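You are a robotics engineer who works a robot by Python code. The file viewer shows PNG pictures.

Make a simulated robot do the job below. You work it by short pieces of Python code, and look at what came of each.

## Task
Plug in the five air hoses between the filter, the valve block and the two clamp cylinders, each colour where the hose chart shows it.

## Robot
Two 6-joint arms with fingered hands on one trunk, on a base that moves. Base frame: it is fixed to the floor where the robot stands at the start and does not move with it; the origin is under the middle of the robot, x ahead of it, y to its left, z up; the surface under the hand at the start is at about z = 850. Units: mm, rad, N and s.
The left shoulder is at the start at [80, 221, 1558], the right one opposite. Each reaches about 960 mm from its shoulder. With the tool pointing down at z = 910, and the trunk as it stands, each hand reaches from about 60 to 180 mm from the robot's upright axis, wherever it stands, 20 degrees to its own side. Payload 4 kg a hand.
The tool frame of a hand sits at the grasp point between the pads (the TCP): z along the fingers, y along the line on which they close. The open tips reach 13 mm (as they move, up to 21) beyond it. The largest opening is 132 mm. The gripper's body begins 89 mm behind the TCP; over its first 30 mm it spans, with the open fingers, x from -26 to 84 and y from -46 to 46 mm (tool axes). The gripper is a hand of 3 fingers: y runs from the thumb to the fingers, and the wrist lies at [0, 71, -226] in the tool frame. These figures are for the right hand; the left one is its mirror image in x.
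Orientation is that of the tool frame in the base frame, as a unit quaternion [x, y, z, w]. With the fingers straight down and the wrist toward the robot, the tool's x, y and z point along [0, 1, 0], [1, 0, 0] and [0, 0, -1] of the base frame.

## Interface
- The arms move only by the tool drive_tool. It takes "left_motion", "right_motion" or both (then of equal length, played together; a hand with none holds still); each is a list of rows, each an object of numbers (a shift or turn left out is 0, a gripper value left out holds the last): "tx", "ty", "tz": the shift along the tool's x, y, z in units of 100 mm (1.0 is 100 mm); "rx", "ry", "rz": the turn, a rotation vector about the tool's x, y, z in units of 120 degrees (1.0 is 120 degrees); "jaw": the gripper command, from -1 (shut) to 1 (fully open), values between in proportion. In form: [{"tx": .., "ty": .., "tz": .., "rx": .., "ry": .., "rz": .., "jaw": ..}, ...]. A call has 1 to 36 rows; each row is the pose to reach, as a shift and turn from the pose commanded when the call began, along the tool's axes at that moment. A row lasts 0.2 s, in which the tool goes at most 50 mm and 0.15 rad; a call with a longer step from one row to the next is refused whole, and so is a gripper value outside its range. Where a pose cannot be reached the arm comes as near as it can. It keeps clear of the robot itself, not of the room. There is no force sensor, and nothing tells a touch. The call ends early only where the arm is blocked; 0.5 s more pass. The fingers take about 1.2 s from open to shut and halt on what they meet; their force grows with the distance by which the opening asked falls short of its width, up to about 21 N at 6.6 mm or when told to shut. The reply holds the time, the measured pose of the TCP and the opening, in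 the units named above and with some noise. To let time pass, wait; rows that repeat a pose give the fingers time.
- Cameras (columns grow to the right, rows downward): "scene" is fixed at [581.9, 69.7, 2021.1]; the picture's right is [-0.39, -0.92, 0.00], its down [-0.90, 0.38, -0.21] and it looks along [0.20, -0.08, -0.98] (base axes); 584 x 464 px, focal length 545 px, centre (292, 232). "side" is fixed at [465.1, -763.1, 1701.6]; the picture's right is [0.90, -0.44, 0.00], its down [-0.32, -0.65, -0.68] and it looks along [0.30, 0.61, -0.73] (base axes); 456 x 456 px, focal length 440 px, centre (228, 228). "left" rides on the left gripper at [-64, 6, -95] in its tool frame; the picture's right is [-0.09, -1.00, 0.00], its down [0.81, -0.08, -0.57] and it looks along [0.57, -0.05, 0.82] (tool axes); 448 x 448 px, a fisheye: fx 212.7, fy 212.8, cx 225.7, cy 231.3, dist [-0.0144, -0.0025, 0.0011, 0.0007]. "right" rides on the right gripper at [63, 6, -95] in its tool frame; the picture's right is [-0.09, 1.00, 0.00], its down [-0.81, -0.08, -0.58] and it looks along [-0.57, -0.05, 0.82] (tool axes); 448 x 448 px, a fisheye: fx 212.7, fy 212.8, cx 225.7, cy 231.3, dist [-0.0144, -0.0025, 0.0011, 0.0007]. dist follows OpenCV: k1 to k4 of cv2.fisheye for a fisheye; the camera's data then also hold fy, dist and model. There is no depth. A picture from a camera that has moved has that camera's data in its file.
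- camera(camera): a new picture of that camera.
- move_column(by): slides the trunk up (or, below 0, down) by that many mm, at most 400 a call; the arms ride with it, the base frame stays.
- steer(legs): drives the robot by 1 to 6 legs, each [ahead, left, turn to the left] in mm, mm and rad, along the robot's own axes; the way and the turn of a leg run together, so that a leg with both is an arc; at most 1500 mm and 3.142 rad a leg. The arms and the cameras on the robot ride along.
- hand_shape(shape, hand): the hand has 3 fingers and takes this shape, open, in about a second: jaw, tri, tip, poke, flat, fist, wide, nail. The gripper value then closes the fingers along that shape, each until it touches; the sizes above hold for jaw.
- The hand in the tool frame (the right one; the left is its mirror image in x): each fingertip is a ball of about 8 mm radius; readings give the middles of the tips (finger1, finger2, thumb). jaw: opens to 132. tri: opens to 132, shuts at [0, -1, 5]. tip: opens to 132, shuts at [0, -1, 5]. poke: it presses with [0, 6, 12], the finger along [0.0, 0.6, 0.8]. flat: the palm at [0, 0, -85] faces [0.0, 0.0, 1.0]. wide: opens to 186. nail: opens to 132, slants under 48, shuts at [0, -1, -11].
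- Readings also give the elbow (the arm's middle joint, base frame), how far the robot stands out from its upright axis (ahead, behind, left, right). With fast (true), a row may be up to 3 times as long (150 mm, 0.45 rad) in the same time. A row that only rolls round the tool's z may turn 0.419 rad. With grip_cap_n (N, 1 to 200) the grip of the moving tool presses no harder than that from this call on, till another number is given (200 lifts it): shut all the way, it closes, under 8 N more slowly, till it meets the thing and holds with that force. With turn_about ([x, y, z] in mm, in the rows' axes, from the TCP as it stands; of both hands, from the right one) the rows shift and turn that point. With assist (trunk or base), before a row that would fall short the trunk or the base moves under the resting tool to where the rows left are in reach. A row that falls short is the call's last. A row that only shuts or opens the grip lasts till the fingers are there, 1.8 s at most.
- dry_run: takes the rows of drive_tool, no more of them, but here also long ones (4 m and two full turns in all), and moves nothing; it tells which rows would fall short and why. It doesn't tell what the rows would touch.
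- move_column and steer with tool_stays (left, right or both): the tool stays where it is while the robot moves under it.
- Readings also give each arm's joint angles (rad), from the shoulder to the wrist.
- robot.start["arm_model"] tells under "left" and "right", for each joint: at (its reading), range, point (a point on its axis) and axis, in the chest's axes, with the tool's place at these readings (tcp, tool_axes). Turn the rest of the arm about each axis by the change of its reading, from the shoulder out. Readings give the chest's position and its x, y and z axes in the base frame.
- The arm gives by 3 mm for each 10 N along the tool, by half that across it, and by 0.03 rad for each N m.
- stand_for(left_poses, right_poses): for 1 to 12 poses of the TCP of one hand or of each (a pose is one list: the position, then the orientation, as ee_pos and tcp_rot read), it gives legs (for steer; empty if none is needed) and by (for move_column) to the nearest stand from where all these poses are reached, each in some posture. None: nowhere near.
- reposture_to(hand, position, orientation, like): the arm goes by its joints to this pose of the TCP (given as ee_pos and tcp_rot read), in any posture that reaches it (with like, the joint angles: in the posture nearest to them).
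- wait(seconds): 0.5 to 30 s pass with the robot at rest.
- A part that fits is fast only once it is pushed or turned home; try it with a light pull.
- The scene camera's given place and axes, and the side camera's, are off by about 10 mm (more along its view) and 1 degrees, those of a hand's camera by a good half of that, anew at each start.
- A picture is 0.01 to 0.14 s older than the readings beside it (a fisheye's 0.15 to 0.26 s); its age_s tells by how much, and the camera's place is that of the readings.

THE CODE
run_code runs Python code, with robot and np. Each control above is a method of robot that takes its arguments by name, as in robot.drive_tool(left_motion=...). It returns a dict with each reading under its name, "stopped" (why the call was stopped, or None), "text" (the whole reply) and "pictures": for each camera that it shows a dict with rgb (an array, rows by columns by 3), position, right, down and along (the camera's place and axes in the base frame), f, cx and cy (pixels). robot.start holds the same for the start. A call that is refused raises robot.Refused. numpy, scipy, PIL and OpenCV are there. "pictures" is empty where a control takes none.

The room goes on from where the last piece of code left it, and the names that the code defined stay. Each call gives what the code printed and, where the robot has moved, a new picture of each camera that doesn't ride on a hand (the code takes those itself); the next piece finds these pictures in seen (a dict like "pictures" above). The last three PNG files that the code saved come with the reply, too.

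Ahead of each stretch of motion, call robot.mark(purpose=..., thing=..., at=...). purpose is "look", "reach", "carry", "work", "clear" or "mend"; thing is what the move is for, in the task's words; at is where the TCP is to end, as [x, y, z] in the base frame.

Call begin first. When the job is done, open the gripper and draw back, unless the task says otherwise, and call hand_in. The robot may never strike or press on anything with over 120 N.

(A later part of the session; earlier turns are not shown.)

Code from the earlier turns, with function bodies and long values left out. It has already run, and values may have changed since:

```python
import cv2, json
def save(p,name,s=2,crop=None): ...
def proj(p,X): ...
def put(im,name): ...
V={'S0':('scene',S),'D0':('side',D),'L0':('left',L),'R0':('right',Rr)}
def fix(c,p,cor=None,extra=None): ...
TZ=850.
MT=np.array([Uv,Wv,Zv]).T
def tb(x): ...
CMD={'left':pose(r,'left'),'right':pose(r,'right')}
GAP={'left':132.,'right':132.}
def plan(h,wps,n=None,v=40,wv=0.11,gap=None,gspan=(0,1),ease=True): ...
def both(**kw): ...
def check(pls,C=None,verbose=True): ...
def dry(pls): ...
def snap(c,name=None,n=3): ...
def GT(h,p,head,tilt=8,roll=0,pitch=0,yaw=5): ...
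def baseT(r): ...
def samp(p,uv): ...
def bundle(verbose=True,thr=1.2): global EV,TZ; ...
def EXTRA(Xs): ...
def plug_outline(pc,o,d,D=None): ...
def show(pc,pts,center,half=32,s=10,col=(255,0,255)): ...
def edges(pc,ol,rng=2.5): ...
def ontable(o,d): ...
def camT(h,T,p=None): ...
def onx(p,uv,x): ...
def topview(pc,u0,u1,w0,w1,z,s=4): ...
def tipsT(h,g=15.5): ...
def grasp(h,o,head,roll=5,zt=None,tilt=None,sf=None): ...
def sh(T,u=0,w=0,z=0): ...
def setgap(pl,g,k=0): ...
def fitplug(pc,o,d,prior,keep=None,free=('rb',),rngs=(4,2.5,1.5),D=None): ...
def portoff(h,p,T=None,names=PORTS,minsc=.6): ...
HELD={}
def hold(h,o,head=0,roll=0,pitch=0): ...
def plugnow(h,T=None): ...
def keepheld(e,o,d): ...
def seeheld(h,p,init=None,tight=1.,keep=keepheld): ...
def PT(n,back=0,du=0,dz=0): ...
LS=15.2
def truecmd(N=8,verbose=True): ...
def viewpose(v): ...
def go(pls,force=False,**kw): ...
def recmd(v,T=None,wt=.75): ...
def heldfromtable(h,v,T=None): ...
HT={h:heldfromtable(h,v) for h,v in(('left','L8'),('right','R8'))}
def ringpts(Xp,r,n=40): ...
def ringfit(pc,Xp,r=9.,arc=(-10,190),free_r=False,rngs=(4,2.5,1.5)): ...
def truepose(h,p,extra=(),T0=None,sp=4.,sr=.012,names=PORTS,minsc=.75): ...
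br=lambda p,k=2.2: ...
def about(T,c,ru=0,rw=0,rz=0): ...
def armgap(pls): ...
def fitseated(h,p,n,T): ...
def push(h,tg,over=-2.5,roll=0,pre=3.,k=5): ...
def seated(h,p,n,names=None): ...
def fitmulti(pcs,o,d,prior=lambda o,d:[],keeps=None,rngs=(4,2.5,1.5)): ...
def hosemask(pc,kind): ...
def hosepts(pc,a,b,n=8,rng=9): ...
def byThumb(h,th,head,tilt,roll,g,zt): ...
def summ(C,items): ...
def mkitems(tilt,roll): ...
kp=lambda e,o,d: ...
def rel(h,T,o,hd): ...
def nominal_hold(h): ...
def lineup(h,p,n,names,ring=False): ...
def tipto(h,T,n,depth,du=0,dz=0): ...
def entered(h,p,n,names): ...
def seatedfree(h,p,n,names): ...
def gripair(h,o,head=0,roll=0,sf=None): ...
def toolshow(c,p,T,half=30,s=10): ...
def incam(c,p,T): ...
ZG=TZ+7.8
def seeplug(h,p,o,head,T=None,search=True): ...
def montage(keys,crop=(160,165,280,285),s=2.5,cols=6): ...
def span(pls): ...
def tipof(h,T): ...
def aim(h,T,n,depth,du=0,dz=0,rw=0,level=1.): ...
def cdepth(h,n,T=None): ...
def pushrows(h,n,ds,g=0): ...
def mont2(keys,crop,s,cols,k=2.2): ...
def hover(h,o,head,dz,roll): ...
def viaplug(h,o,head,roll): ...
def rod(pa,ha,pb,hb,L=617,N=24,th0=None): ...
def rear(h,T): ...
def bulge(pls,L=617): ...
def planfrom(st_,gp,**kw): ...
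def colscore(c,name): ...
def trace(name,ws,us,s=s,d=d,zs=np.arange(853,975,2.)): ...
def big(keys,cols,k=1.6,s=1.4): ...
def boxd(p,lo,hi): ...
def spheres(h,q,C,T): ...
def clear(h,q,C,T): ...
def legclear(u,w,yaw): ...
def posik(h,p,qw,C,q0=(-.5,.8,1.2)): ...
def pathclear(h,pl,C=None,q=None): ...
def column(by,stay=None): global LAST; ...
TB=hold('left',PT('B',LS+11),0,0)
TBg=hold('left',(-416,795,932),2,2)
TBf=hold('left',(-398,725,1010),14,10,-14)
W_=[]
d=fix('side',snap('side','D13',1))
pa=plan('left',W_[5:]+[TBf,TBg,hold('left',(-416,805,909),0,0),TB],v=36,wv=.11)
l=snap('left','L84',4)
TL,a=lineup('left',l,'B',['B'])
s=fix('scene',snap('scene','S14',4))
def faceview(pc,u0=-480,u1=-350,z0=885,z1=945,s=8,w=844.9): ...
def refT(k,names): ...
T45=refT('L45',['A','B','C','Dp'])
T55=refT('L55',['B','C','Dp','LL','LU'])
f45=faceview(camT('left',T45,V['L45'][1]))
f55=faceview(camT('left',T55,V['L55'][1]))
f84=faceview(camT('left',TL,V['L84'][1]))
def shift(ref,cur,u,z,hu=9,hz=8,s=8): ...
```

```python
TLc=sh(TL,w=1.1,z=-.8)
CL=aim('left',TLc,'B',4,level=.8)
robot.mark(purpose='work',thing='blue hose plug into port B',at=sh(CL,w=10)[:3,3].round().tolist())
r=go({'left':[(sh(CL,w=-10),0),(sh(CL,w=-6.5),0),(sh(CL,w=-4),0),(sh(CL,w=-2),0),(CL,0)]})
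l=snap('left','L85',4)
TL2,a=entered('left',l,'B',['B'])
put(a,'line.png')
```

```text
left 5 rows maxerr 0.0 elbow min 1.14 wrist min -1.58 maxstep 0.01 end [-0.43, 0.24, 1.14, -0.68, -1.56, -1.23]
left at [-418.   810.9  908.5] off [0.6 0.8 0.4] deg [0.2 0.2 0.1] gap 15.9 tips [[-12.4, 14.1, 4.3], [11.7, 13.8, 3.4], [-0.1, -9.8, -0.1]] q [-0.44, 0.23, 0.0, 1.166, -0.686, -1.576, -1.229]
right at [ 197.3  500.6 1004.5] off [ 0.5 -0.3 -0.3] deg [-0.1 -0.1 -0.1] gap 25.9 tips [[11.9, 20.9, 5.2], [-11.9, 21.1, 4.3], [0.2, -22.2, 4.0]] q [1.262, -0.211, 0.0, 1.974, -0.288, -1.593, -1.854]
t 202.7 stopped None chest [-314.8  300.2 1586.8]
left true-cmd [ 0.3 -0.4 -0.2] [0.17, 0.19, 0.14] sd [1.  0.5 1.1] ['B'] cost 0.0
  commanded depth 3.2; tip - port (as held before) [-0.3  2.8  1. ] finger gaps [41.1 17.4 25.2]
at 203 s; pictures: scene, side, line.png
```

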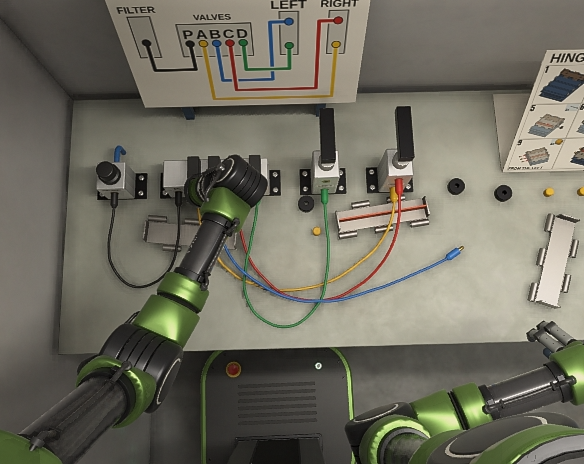

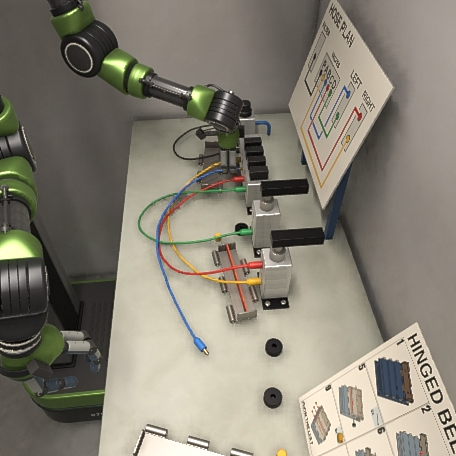

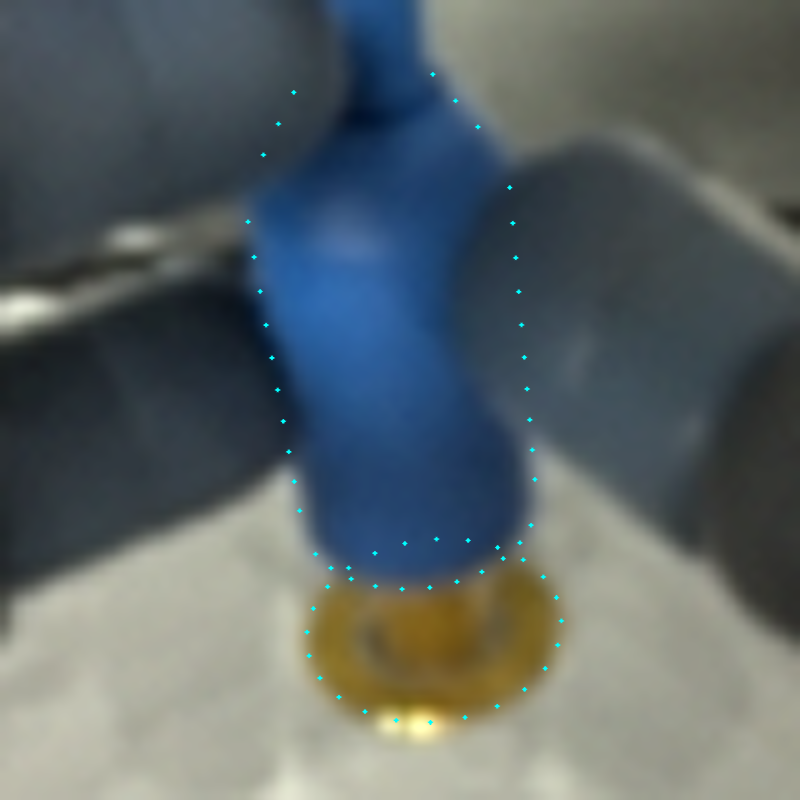

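```python
pl=[(sh(T,z=dz),g) for (T,g),dz in zip(pushrows('left','B',[5,8,11.5,15,18.5,21.5,23.3]),[-.6,-.8,-.7,-.5,-.3,-.1,0])]
r=go({'left':pl})
l=snap('left','L86',4)
TL2,a=entered('left',l,'B',['B'])
put(a,'line.png')
s=fix('scene',snap('scene','S15',4))
put(topview(s,20,180,650,780,859,6),'top.png')
```

```text
left 7 rows maxerr 0.0 elbow min 1.06 wrist min -1.56 maxstep 0.01 end [-0.41, 0.3, 1.06, -0.69, -1.53, -1.23]
left at [-418.5  824.   908.5] off [ 0.  -6.2  0.4] deg [-0.3  0.1 -0.1] gap 14.6 tips [[-11.7, 14.2, 4.3], [11.5, 14.7, 4.5], [0.4, -10.7, 1.7]] q [-0.422, 0.283, 0.0, 1.093, -0.684, -1.55, -1.239]
right at [ 197.3  498.2 1004.1] off [ 0.4 -2.6 -0.7] deg [ 0.   0.1 -0. ] gap 25.9 tips [[11.9, 20.9, 5.2], [-11.9, 21.1, 4.3], [0.2, -22.2, 4.0]] q [1.26, -0.211, 0.0, 1.974, -0.288, -1.593, -1.852]
t 204.7 stopped None chest [-315.7  295.9 1586. ]
left true-cmd [-0.5 -7.4  0.2] [-0.28, 0.15, -0.08] sd [0.9 0.5 1.1] ['B'] cost 0.1
  commanded depth 23.3; tip - port (as held before) [-1.  15.8  1.2] finger gaps [27.4  4.7 11.4]
at 205 s; pictures: scene, side, line.png, top.png
```

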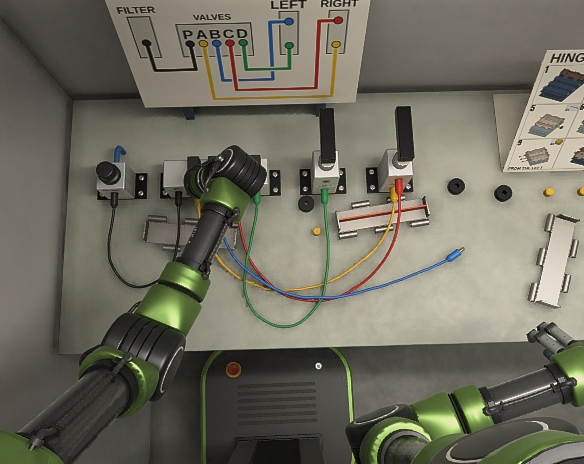

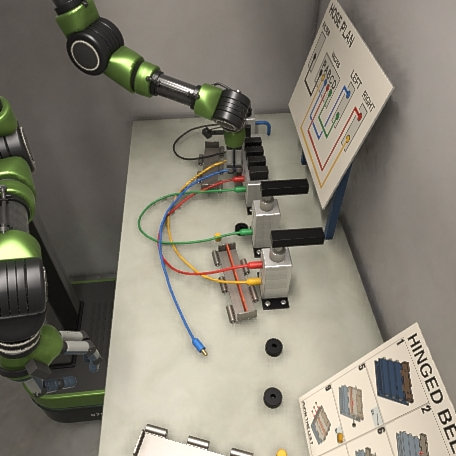

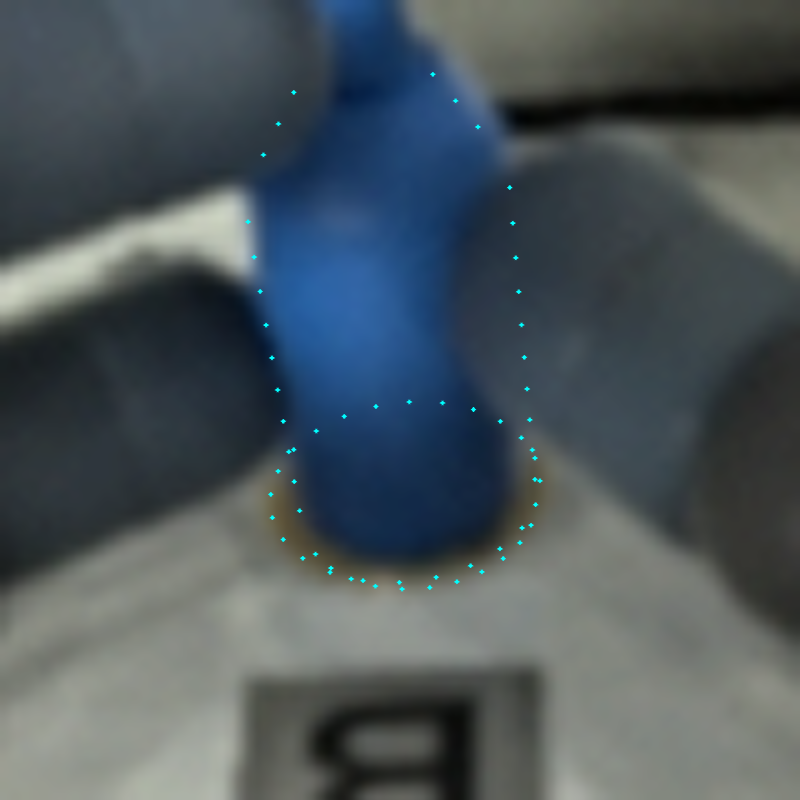

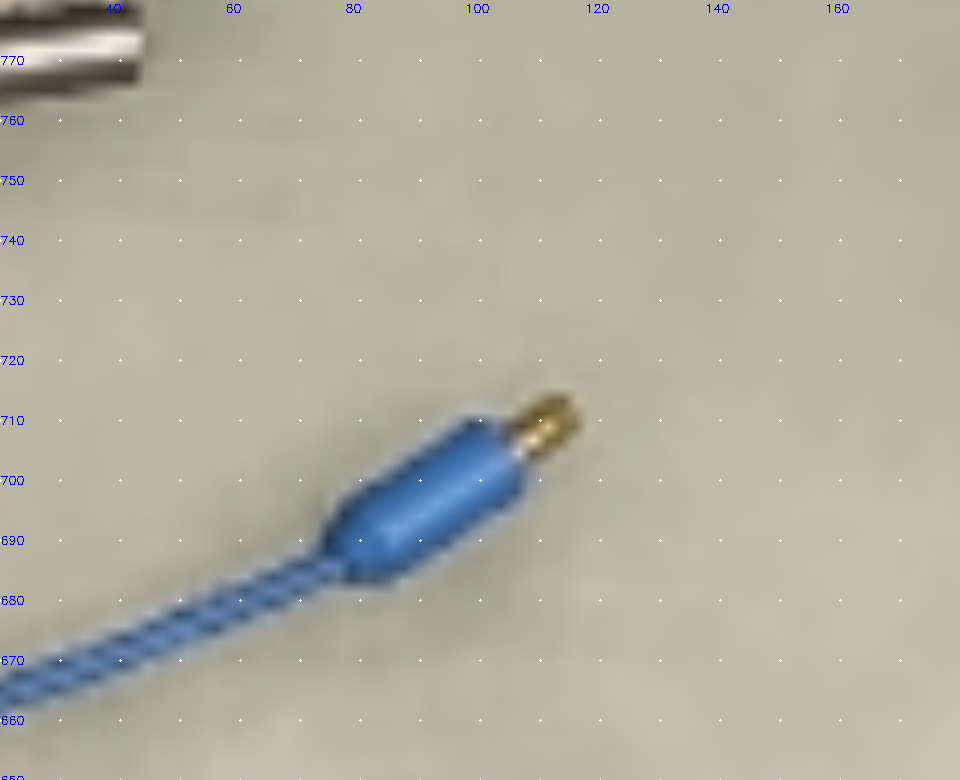

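```python
oR=np.array([102.3,702.5,TZ+7.8]);GR=hover('right',oR,-57,18,3)
pr=plan('right',[gripair('right',np.array([135,640,935.]),-58,10),GR],v=38,wv=.11)
ds=[19.5,16,14]+list(np.linspace(13.6,13.2,len(pr)-3))
pl=pushrows('left','B',ds)
robot.mark(purpose='reach',thing='free plug of the blue hose',at=GR[:3,3].round().tolist())
r=go({'left':pl,'right':pr})
l=snap('left','L87',4);rr=snap('right','R87',4)
TL2,a=entered('left',l,'B',['B'])
oR,hR,b=seeplug('right',rr,oR,-57);rel('right',CMD['right'],oR,hR)
put(np.hstack([a,cv2.resize(b,(800,800))]),'line.png');save(rr,'r.png',2)
```

```text
left 9 rows maxerr 0.0 elbow min 1.06 wrist min -1.55 maxstep 0.02 end [-0.42, 0.28, 1.09, -0.68, -1.55, -1.23]
right 9 rows maxerr 0.0 elbow min 1.34 wrist min -1.70 maxstep 0.14 end [0.37, 0.03, 1.34, -0.58, -1.68, -0.99]
left at [-417.6  821.1  908.2] off [1.  1.  0.1] deg [ 0.2 -0.2  0. ] gap 12.8 tips [[-12.6, 11.8, 3.8], [11.4, 12.5, 4.7], [-0.1, -11.5, 2.7]] q [-0.431, 0.257, 0.0, 1.136, -0.686, -1.562, -1.236]
right at [ 83.2 689.8 880.3] off [-1.2 -0.7 -1.4] deg [ 0.   0.1 -0.1] gap 25.9 tips [[11.9, 20.9, 5.2], [-11.9, 21.1, 4.3], [0.2, -22.2, 4.0]] q [0.375, 0.01, 0.0, 1.37, -0.581, -1.681, -1.002]
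t 207.4 stopped None chest [-316.2  301.  1586.5]
left true-cmd [1.  2.2 0.9] [0.22, -0.15, 0.02] sd [0.9 0.5 1.1] ['B'] cost 0.6
  commanded depth 13.2; tip - port (as held before) [ 0.5 15.4  2.2] finger gaps [28.3  4.8 12.2]
right plug [105.2 703.6 858.9] head -57.1 (46, 0.08, 7.85)
  tips s [38.4 14.8 22.2] left [ 20.1  22.7 -21.6] up [17.9 20.1 17.7]
at 207 s; pictures: scene, side, line.png, r.png
```

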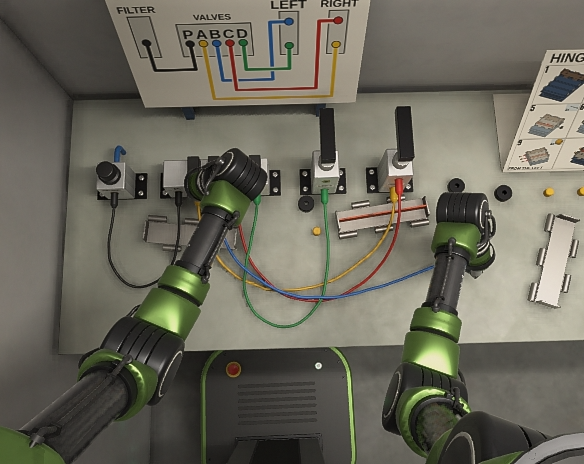

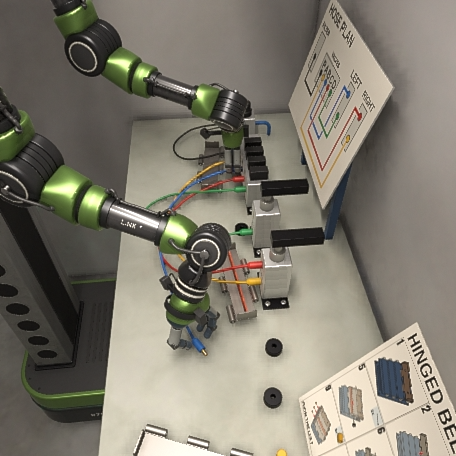

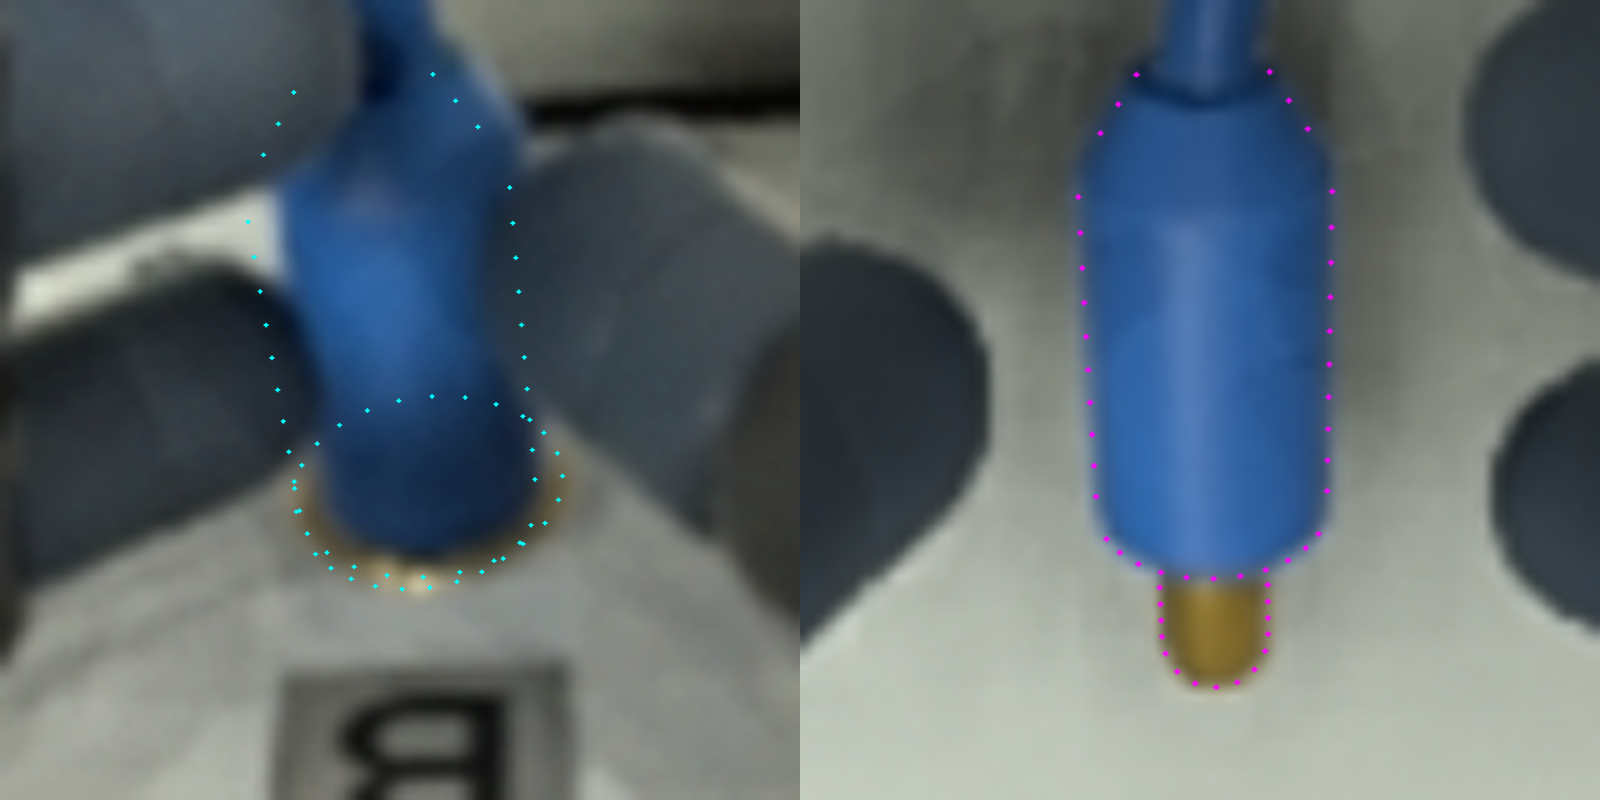

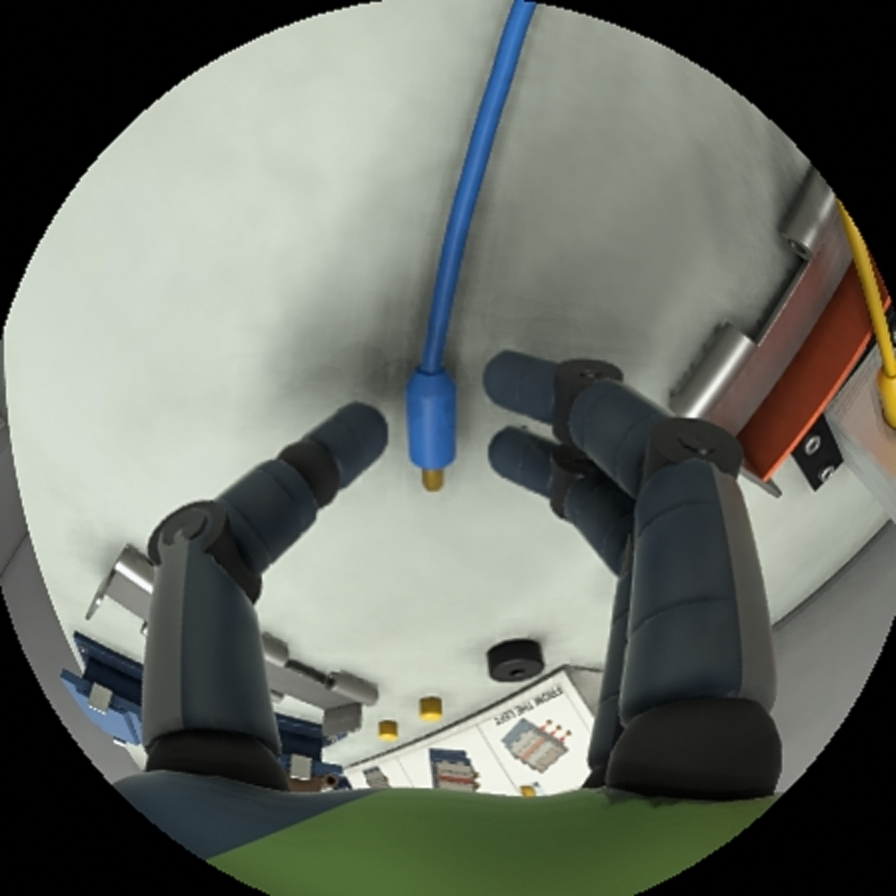

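```python
GR=grasp('right',oR+[-1,-.6,0],hR,3,zt=ZG,sf=10.3)
pr=plan('right',[GR],v=9,wv=.06)
pl=pushrows('left','B',list(np.linspace(12.5,11,len(pr))))
r=go({'left':pl,'right':pr})
l=snap('left','L88',4);rr=snap('right','R88',4)
TL2,a=entered('left',l,'B',['B'])
oR,hR,b=seeplug('right',rr,oR,hR,sh(CMD['right'],z=1));rel('right',sh(CMD['right'],z=1),oR,hR)
put(np.hstack([a,cv2.resize(b,(800,800))]),'line.png')
```

```text
left 4 rows maxerr 0.0 elbow min 1.11 wrist min -1.56 maxstep 0.00 end [-0.43, 0.26, 1.11, -0.68, -1.56, -1.23]
right 4 rows maxerr 0.0 elbow min 1.27 wrist min -1.67 maxstep 0.03 end [0.38, 0.05, 1.27, -0.58, -1.63, -0.97]
left at [-418.1  820.2  910.2] off [0.5 2.3 2.1] deg [ 0.3 -0.   0. ] gap 12.6 tips [[-12.6, 11.8, 3.8], [11.4, 12.5, 4.7], [-0.1, -12.2, 2.2]] q [-0.433, 0.253, 0.0, 1.141, -0.686, -1.564, -1.234]
right at [ 87.1 691.  865.6] off [ 0.3 -0.4  1.9] deg [-0.1  0.1  0.1] gap 26.3 tips [[11.9, 20.9, 5.2], [-11.9, 21.1, 4.3], [0.2, -22.2, 4.0]] q [0.38, 0.035, 0.0, 1.295, -0.583, -1.639, -0.976]
t 208.7 stopped None chest [-316.4  300.5 1586.5]
left true-cmd [0.3 2.9 1.3] [0.32, -0.03, 0.03] sd [0.9 0.5 1.1] ['B'] cost 0.9
  commanded depth 11.0; tip - port (as held before) [-0.2 13.9  2.6] finger gaps [29.8  6.3 13.6]
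right plug [102.7 702.1 858.9] head -56.8 (46, 0.14, 7.69)
  tips s [32.7  9.1 16.9] left [ 19.6  22.1 -22.2] up [0.9 3.1 0.7]
at 209 s; pictures: scene, side, line.png
```

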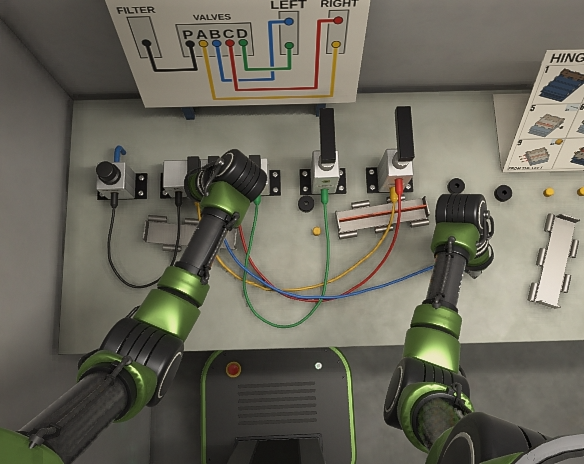

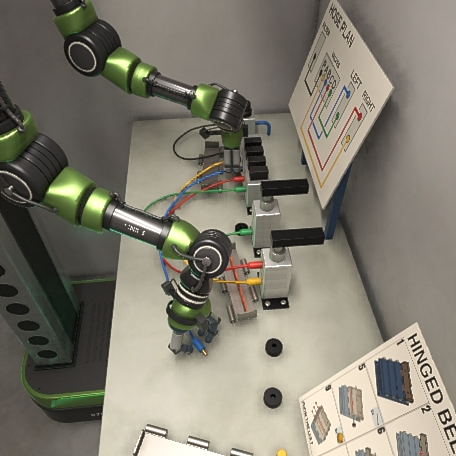

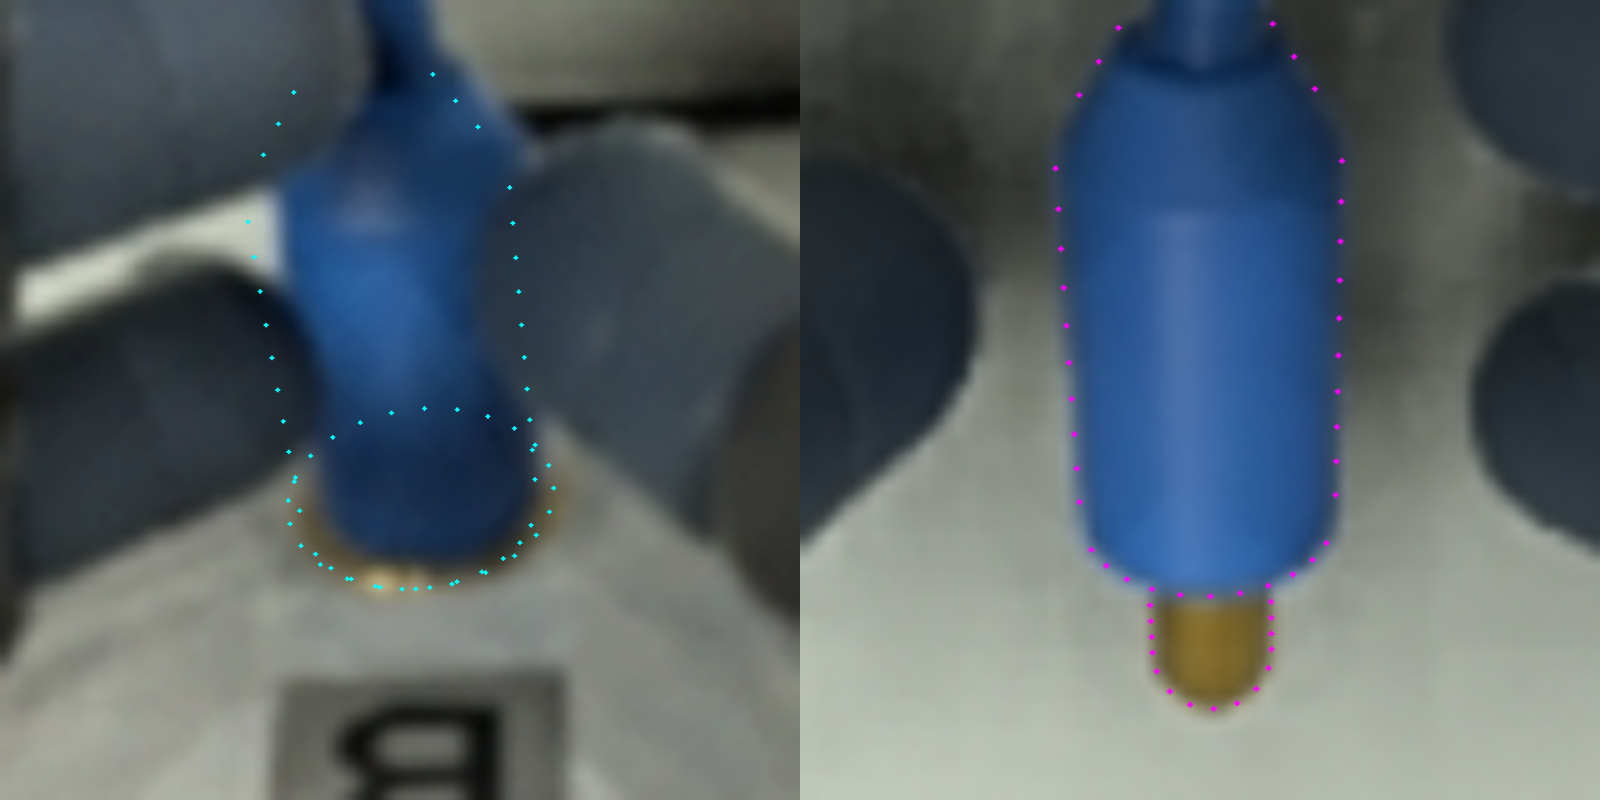

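```python
L0=sh(CMD['left'],w=2.5)
robot.mark(purpose='reach',thing='free plug of the blue hose',at=CMD['right'][:3,3].round().tolist())
r=go({'left':[(L0,0),(L0,21),(L0,21)],'right':[(CMD['right'],GAP['right']),(CMD['right'],0),(CMD['right'],0)]})
l=snap('left','L89',4);rr=snap('right','R89',4)
HT['right']=heldfromtable('right','R89',sh(CMD['right'],z=1.3))
HELD['right'],im=seeheld('right',rr,HT['right'])
put(np.hstack([mont2(['L89'],(180,190,260,270),10,1,1.8),im]),'line.png')
truecmd()
Lw=[sh(L0,w=-1,z=12),sh(L0,w=-10,z=34),GT('left',(-455,745,985),14,3,6,-3,6),GT('left',(-540,610,1030),36,3,16,-8,6)]
Rw=[hold('right',(100,703,874),-54,4),hold('right',(78,712,920),-46,8),hold('right',(20,730,970),-32,10),hold('right',(-60,750,984),-18,9),hold('right',(-150,778,972),-6,5),hold('right',(-184,802,955),-1,3),hold('right',PT('LU',LS+11),0,3)]
pls=both(left=dict(wps=Lw,v=36,wv=.11,gap=40,gspan=(.3,.7)),right=dict(wps=Rw,v=30,wv=.1))
check(pls);dry(pls);print(armgap(pls));print(pathclear('left',pls['left'])[0])
for k in range(len(pls['left'])):
    T=pls['right'][k][0];P_=rod(np.array([-416,811,901.]),0,rear('right',T),plugnow('right',T)[1])
    print(k,tb(pls['left'][k][0][:3,3]),plugnow('right',T),round(P_[:,1].min()))
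```

```text
left 3 rows maxerr 0.0 elbow min 1.10 wrist min -1.55 maxstep 0.00 end [-0.43, 0.27, 1.1, -0.68, -1.55, -1.23]
right 3 rows maxerr 0.0 elbow min 1.27 wrist min -1.63 maxstep 0.00 end [0.38, 0.05, 1.27, -0.58, -1.63, -0.97]
left at [-418.8  820.4  907.8] off [-0.3  0.  -0.3] deg [ 0.1 -0.   0. ] gap 21.5 tips [[-12.3, 18.7, 5.3], [11.7, 19.7, 5.8], [0.6, -18.7, 4.2]] q [-0.429, 0.258, 0.0, 1.131, -0.686, -1.56, -1.236]
right at [ 87.2 691.1 864.6] off [ 0.4 -0.3  0.9] deg [ 0.  0. -0.] gap 11.7 tips [[12.3, 10.3, 5.6], [-12.5, 10.3, 4.8], [-0.5, -13.8, 2.9]] q [0.38, 0.035, 0.0, 1.295, -0.581, -1.635, -0.976]
t 210.4 stopped None chest [-316.5  300.4 1586.3]
right from table [-20.2  -2.2   7.1] [-0.995, -0.092, 0.05] (27, 0.08, 7.8) hand [ 86.8 691.4 865. ] cmd [ 86.8 691.4 863.7]
right held [-20.1  -2.2   7.1] [-0.995, -0.091, 0.049] vs [-20.2  -2.2   7.1] [-0.995, -0.092, 0.05] (27, 0.07, 7.8)
left cmd diff [0.24, 0.08, -0.42] [0.01, 0.0, 0.01] rms 0.22 tips [[-11.8, 19.2, 4.9], [12.1, 18.8, 4.8], [0.1, -18.8, 3.9]]
right cmd diff [0.09, 0.13, -0.32] [0.0, -0.02, 0.03] rms 0.22 tips [[12.1, 11.1, 5.1], [-11.9, 10.9, 5.0], [0.2, -14.1, 2.9]]
left 15 rows maxerr 0.0 elbow min 1.15 wrist min -1.93 maxstep 0.12 end [-0.17, -0.49, 2.24, -0.49, -1.85, -0.93]
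right 15 rows maxerr 0.0 elbow min 1.34 wrist min -1.79 maxstep 0.14 end [-0.34, 0.13, 1.45, -0.64, -1.7, -1.34]
every row is in reach
left fingertips at the last pose, as now bent (base frame): [[758.0, 256.0, 1027.0], [781.0, 260.0, 1032.0], [765.0, 295.0, 1021.0]]
right fingertips at the last pose, as now bent (base frame): [[801.0, -106.0, 952.0], [824.0, -113.0, 953.0], [806.0, -134.0, 953.0]]
[260, 255, 250, 244, 235, 223, 207, 194, 183, 173, 165, 165, 172, 193, 205]
[(32, 'palm', 'valve'), (56, 'palm', 'valve'), (77, 'palm', 'valve'), (92, 'palm', 'valve'), (104, 'palm', 'valve'), (117, 'palm', 'valve'), (133, 'palm', 'valve'), (153, 'palm', 'valve'), (163, 'upper', 'lwall'), (156, 'upper', 'lwall'), (150, 'upper', 'lwall'), (146, 'upper', 'lwall'), (143, 'upper', 'lwall'), (144, 'upper', 'lwall'), (144, 'upper', 'lwall')]
0 [-418.6  819.6  918.7] (array([101.2, 702.9, 869.9]), -54.6, -0.1) 609
1 [-418.5  811.4  940.6] (array([ 91.5, 706. , 896.2]), -50.4, 0.1) 607
2 [-423.3  796.2  957.2] (array([ 77.6, 712.2, 920.6]), -45.9, 0.0) 607
3 [-430.6  783.4  966.1] (array([ 59.5, 718.3, 942.4]), -40.9, 0.0) 607
4 [-438.   771.8  972.4] (array([ 37.9, 724.8, 960.9]), -35.9, 0.0) 606
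5 [-445.9  759.7  978.2] (array([ 12.8, 732. , 972.2]), -30.5, -0.0) 602
6 [-455.1  744.8  985.1] (array([-15.1, 738.8, 979.1]), -25.3, -0.0) 595
7 [-466.2  726.2  993.5] (array([-43.5, 745.7, 983.2]), -20.6, -0.0) 588
8 [-477.8  707.2 1001.3] (array([-71.8, 753.1, 983.7]), -16.3, 0.0) 582
9 [-489.6  688.1 1008.4] (array([-100. ,  760.2,  981.3]), -12.5, -0.0) 575
10 [-501.8  668.9 1014.7] (array([-127.4,  768.4,  977. ]), -9.0, -0.0) 569
11 [-514.1  649.7 1020.4] (array([-153.3,  779.7,  971.1]), -5.5, 0.0) 566
12 [-526.7  630.3 1025.4] (array([-176.4,  792.6,  960.2]), -2.3, -0.0) 563
13 [-536.2  615.8 1028.8] (array([-185.8,  809.4,  952.8]), -0.4, 0.0) 567
14 [-540.  610. 1030.] (array([-185.8,  817.6,  951. ]), 0.0, -0.0) 571
at 214 s; pictures: scene, side, line.png
```

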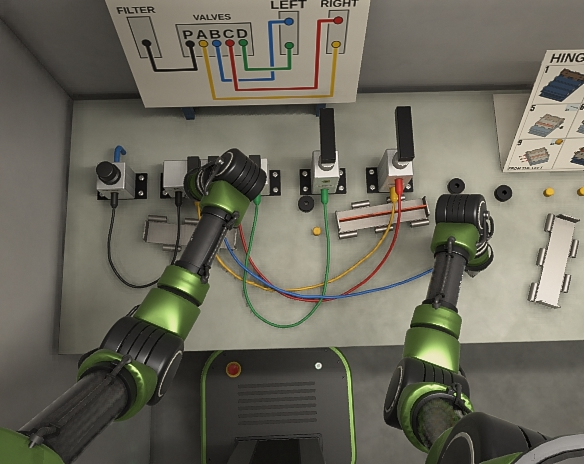

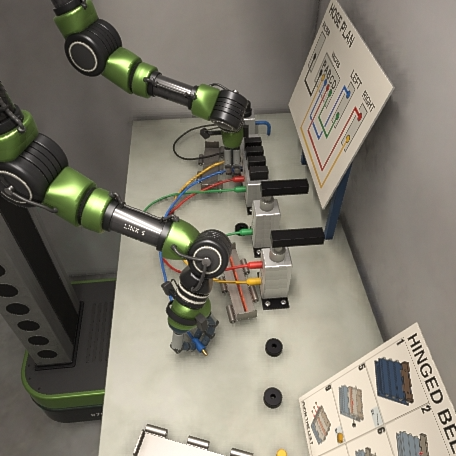

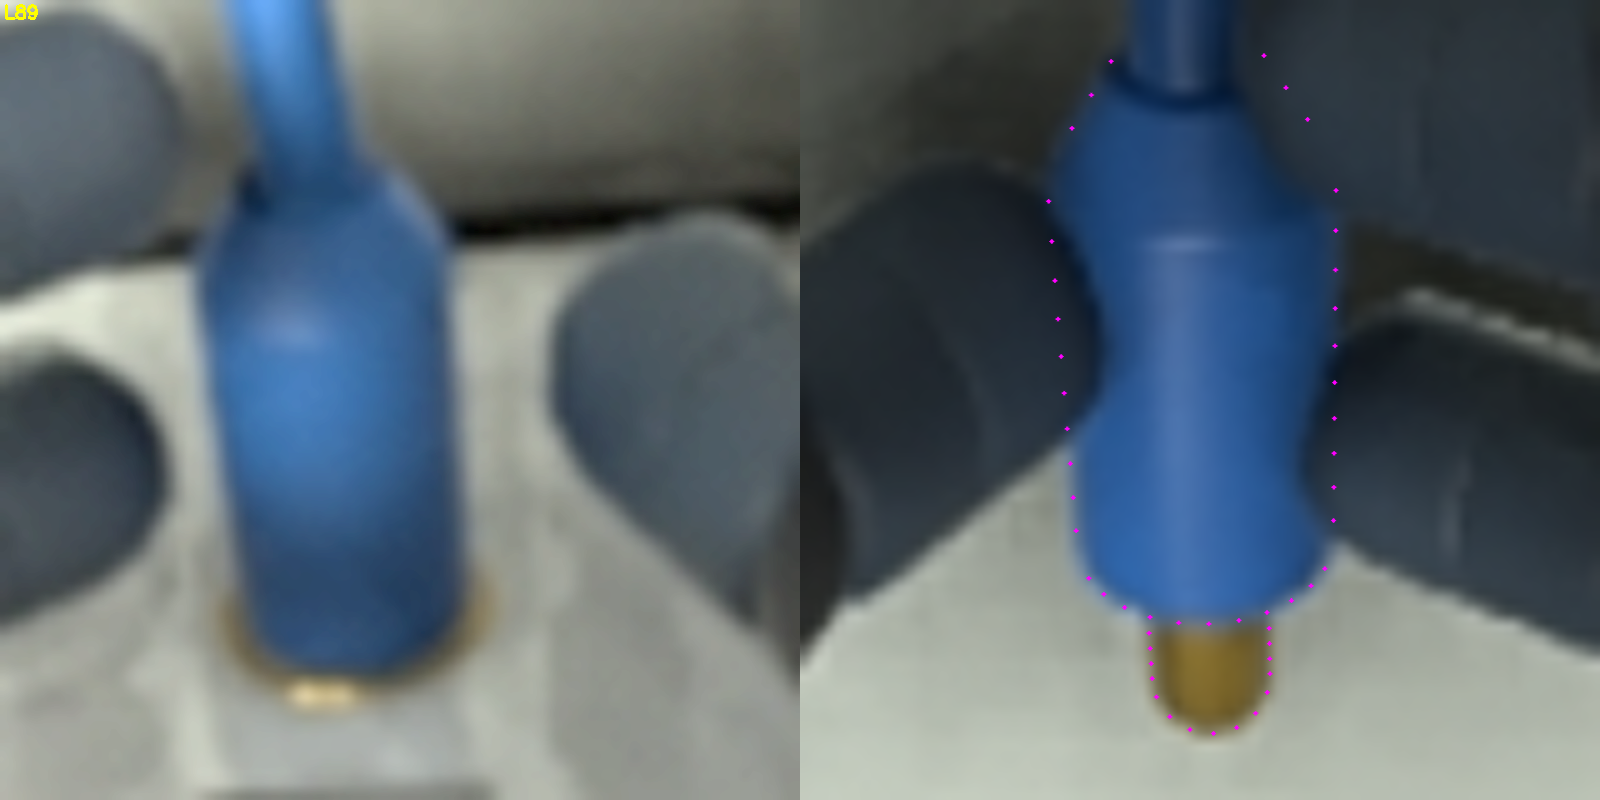

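```python
robot.mark(purpose='carry',thing='blue hose plug to LEFT upper port',at=pls['right'][-1][0][:3,3].round().tolist())
r=go(pls)
rr=snap('right','R90',4)
TR,b=lineup('right',rr,'LU',['LU'])
put(np.hstack([cv2.resize(br(rr,1.2)['rgb'],(792,792),interpolation=cv2.INTER_CUBIC),b]),'r.png')
```

```text
left 15 rows maxerr 0.0 elbow min 1.15 wrist min -1.93 maxstep 0.12 end [-0.17, -0.49, 2.24, -0.49, -1.85, -0.93]
right 15 rows maxerr 0.0 elbow min 1.34 wrist min -1.79 maxstep 0.14 end [-0.34, 0.13, 1.45, -0.64, -1.7, -1.34]
left at [-539.7  609.3 1029.4] off [ 0.3 -0.7 -0.6] deg [ 0.2 -0.1 -0. ] gap 39.0 tips [[-12.1, 28.3, 6.1], [11.7, 28.3, 5.2], [0.4, -29.8, 3.6]] q [-0.182, -0.501, 0.0, 2.246, -0.487, -1.852, -0.92]
right at [-186.5  797.3  957.6] off [-0.6  0.3  0.5] deg [-0.1  0.2 -0.4] gap 10.0 tips [[12.3, 10.3, 5.6], [-12.2, 12.0, 5.6], [-0.5, -13.8, 2.9]] q [-0.344, 0.119, 0.0, 1.468, -0.642, -1.703, -1.333]
t 218.3 stopped None chest [-317.4  300.6 1586.7]
right held [-20.   -1.7   7.9] [-0.992, -0.104, 0.075] vs [-20.2  -2.2   7.1] [-0.995, -0.092, 0.05] (24, 0.18, 7.71)
right true-cmd [0.9 0.7 0.7] [0.02, -0.0, -0.02] sd [0.6 0.3 0.6] ['LU'] cost 1.5
  tip - port [  0.4 -10.4  -0.5] head -0.7 pitch 1.6
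at 218 s; pictures: scene, side, r.png
```

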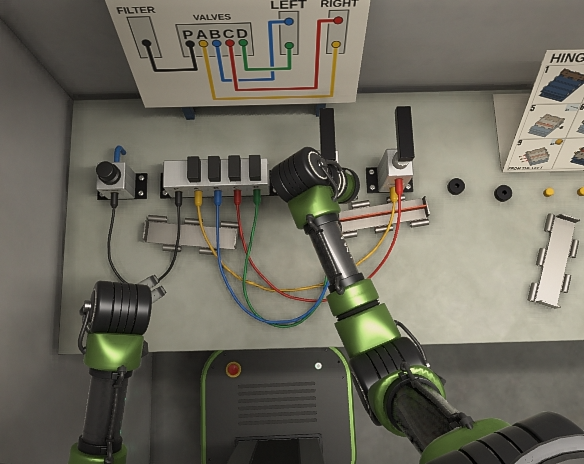

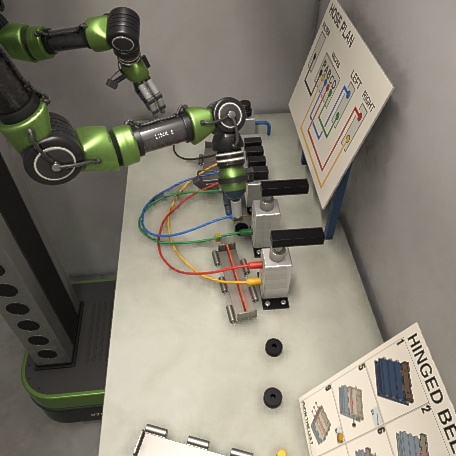

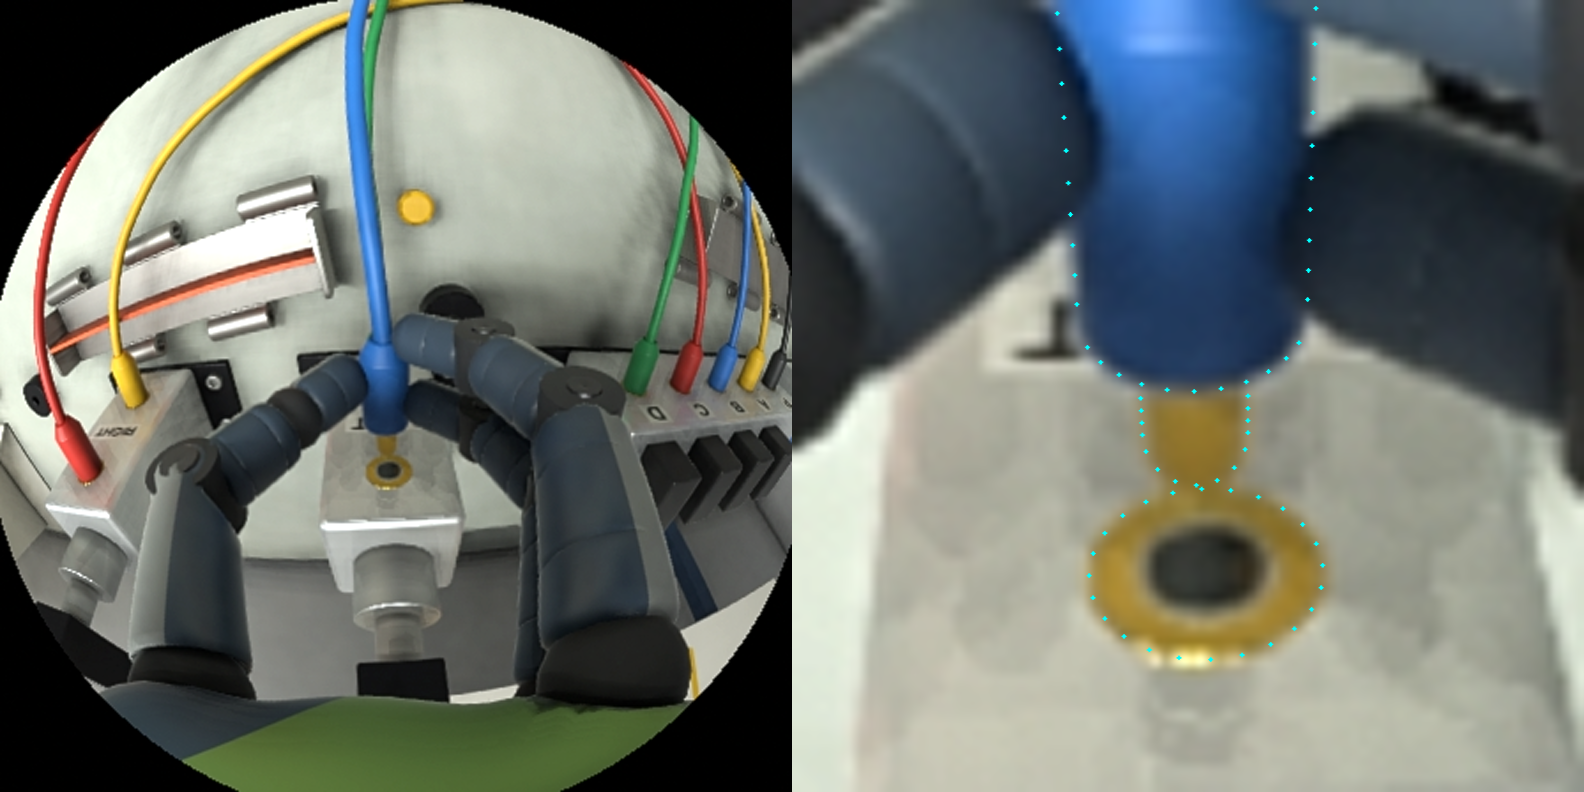

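```python
CR=aim('right',TR,'LU',4.5,du=-.15,level=.6)
robot.mark(purpose='work',thing='blue hose plug into LEFT upper port',at=sh(CR,w=10)[:3,3].round().tolist())
r=go({'right':[(sh(CR,w=-10.5),0),(sh(CR,w=-6.5),0),(sh(CR,w=-3),0),(CR,0)]})
rr=snap('right','R91',4)
TR2,b=entered('right',rr,'LU',['LU'])
put(b,'line.png')
```

```text
right 4 rows maxerr 0.0 elbow min 1.41 wrist min -1.68 maxstep 0.01 end [-0.33, 0.16, 1.41, -0.65, -1.67, -1.33]
left at [-539.4  609.3 1029.4] off [ 0.6 -0.7 -0.6] deg [ 0.2 -0.1 -0. ] gap 39.0 tips [[-12.1, 28.3, 6.1], [11.7, 28.3, 5.2], [0.4, -29.8, 3.6]] q [-0.182, -0.501, 0.0, 2.244, -0.487, -1.854, -0.92]
right at [-186.5  811.3  956.5] off [-0.3 -0.5 -0.5] deg [-0.1 -0.1 -0.2] gap 9.9 tips [[12.3, 10.3, 5.6], [-12.2, 12.0, 5.6], [-0.5, -13.8, 2.9]] q [-0.337, 0.148, 0.0, 1.429, -0.649, -1.676, -1.332]
t 219.7 stopped None chest [-318.3  298.9 1587. ]
right true-cmd [ 0.6  0.5 -0.2] [-0.07, -0.08, -0.25] sd [1.  0.4 1.1] ['LU'] cost 0.1
  commanded depth 3.8; tip - port (as held before) [-0.3  4.3 -1. ] finger gaps [36.3 12.1 21.5]
at 220 s; pictures: scene, side, line.png
```

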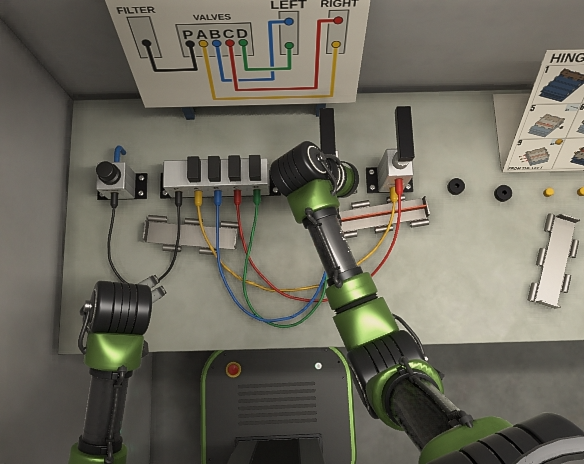

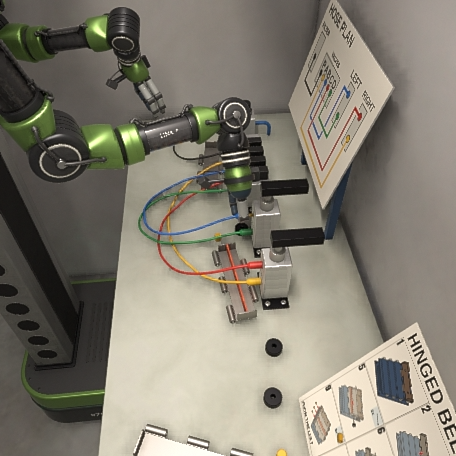

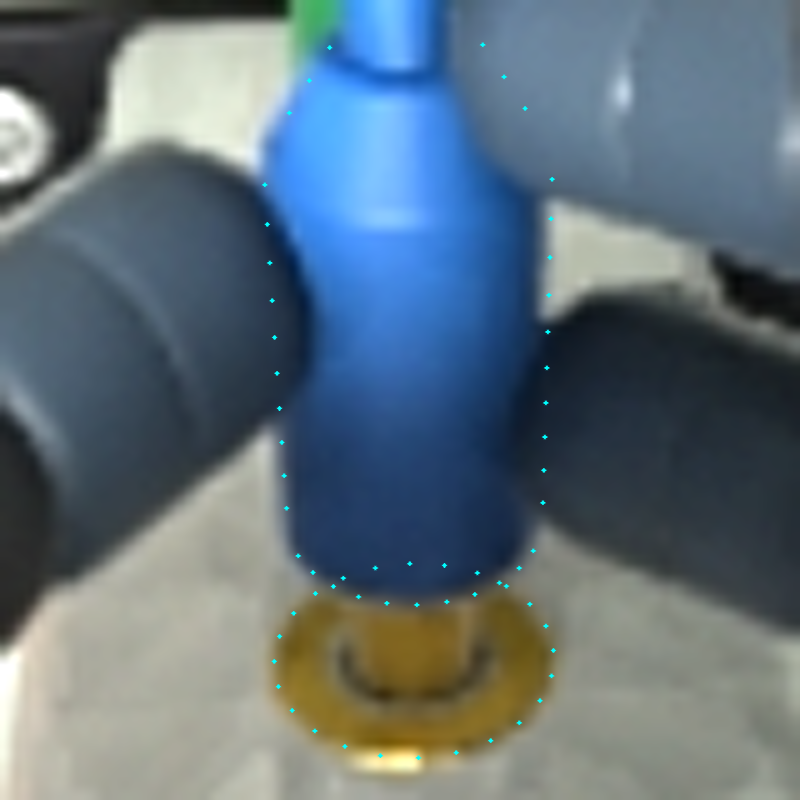

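```python
pr=[(sh(T,z=dz),g) for (T,g),dz in zip(pushrows('right','LU',[6.5,10,13.5,17,20.5,24]),[.5,.7,1,1.3,1.7,2])]
r=go({'right':pr})
rr=snap('right','R92',4)
TR2,b=entered('right',rr,'LU',['LU'])
put(b,'line.png')
```

```text
right 6 rows maxerr 0.0 elbow min 1.34 wrist min -1.66 maxstep 0.01 end [-0.32, 0.21, 1.34, -0.65, -1.64, -1.34]
left at [-539.1  609.  1029.4] off [ 0.9 -1.  -0.6] deg [ 0.3 -0.1  0.1] gap 39.0 tips [[-12.1, 28.3, 6.1], [11.7, 28.3, 5.2], [0.4, -29.8, 3.6]] q [-0.182, -0.501, 0.0, 2.244, -0.487, -1.854, -0.92]
right at [-187.   824.4  956.8] off [-0.8 -7.6 -2.2] deg [-0.9 -0.  -0.3] gap 9.9 tips [[12.3, 10.3, 5.6], [-12.4, 11.4, 4.5], [0.5, -13.3, 3.0]] q [-0.326, 0.194, 0.0, 1.37, -0.648, -1.67, -1.34]
t 221.4 stopped None chest [-317.8  296.9 1586.6]
right true-cmd [  0.  -10.1  -0. ] [-0.9, -0.05, -0.34] sd [0.9 0.4 1.2] ['LU'] cost 0.0
  commanded depth 24.0; tip - port (as held before) [-0.8 13.8  0.6] finger gaps [26.7  2.3 12.9]
at 221 s; pictures: scene, side, line.png
```

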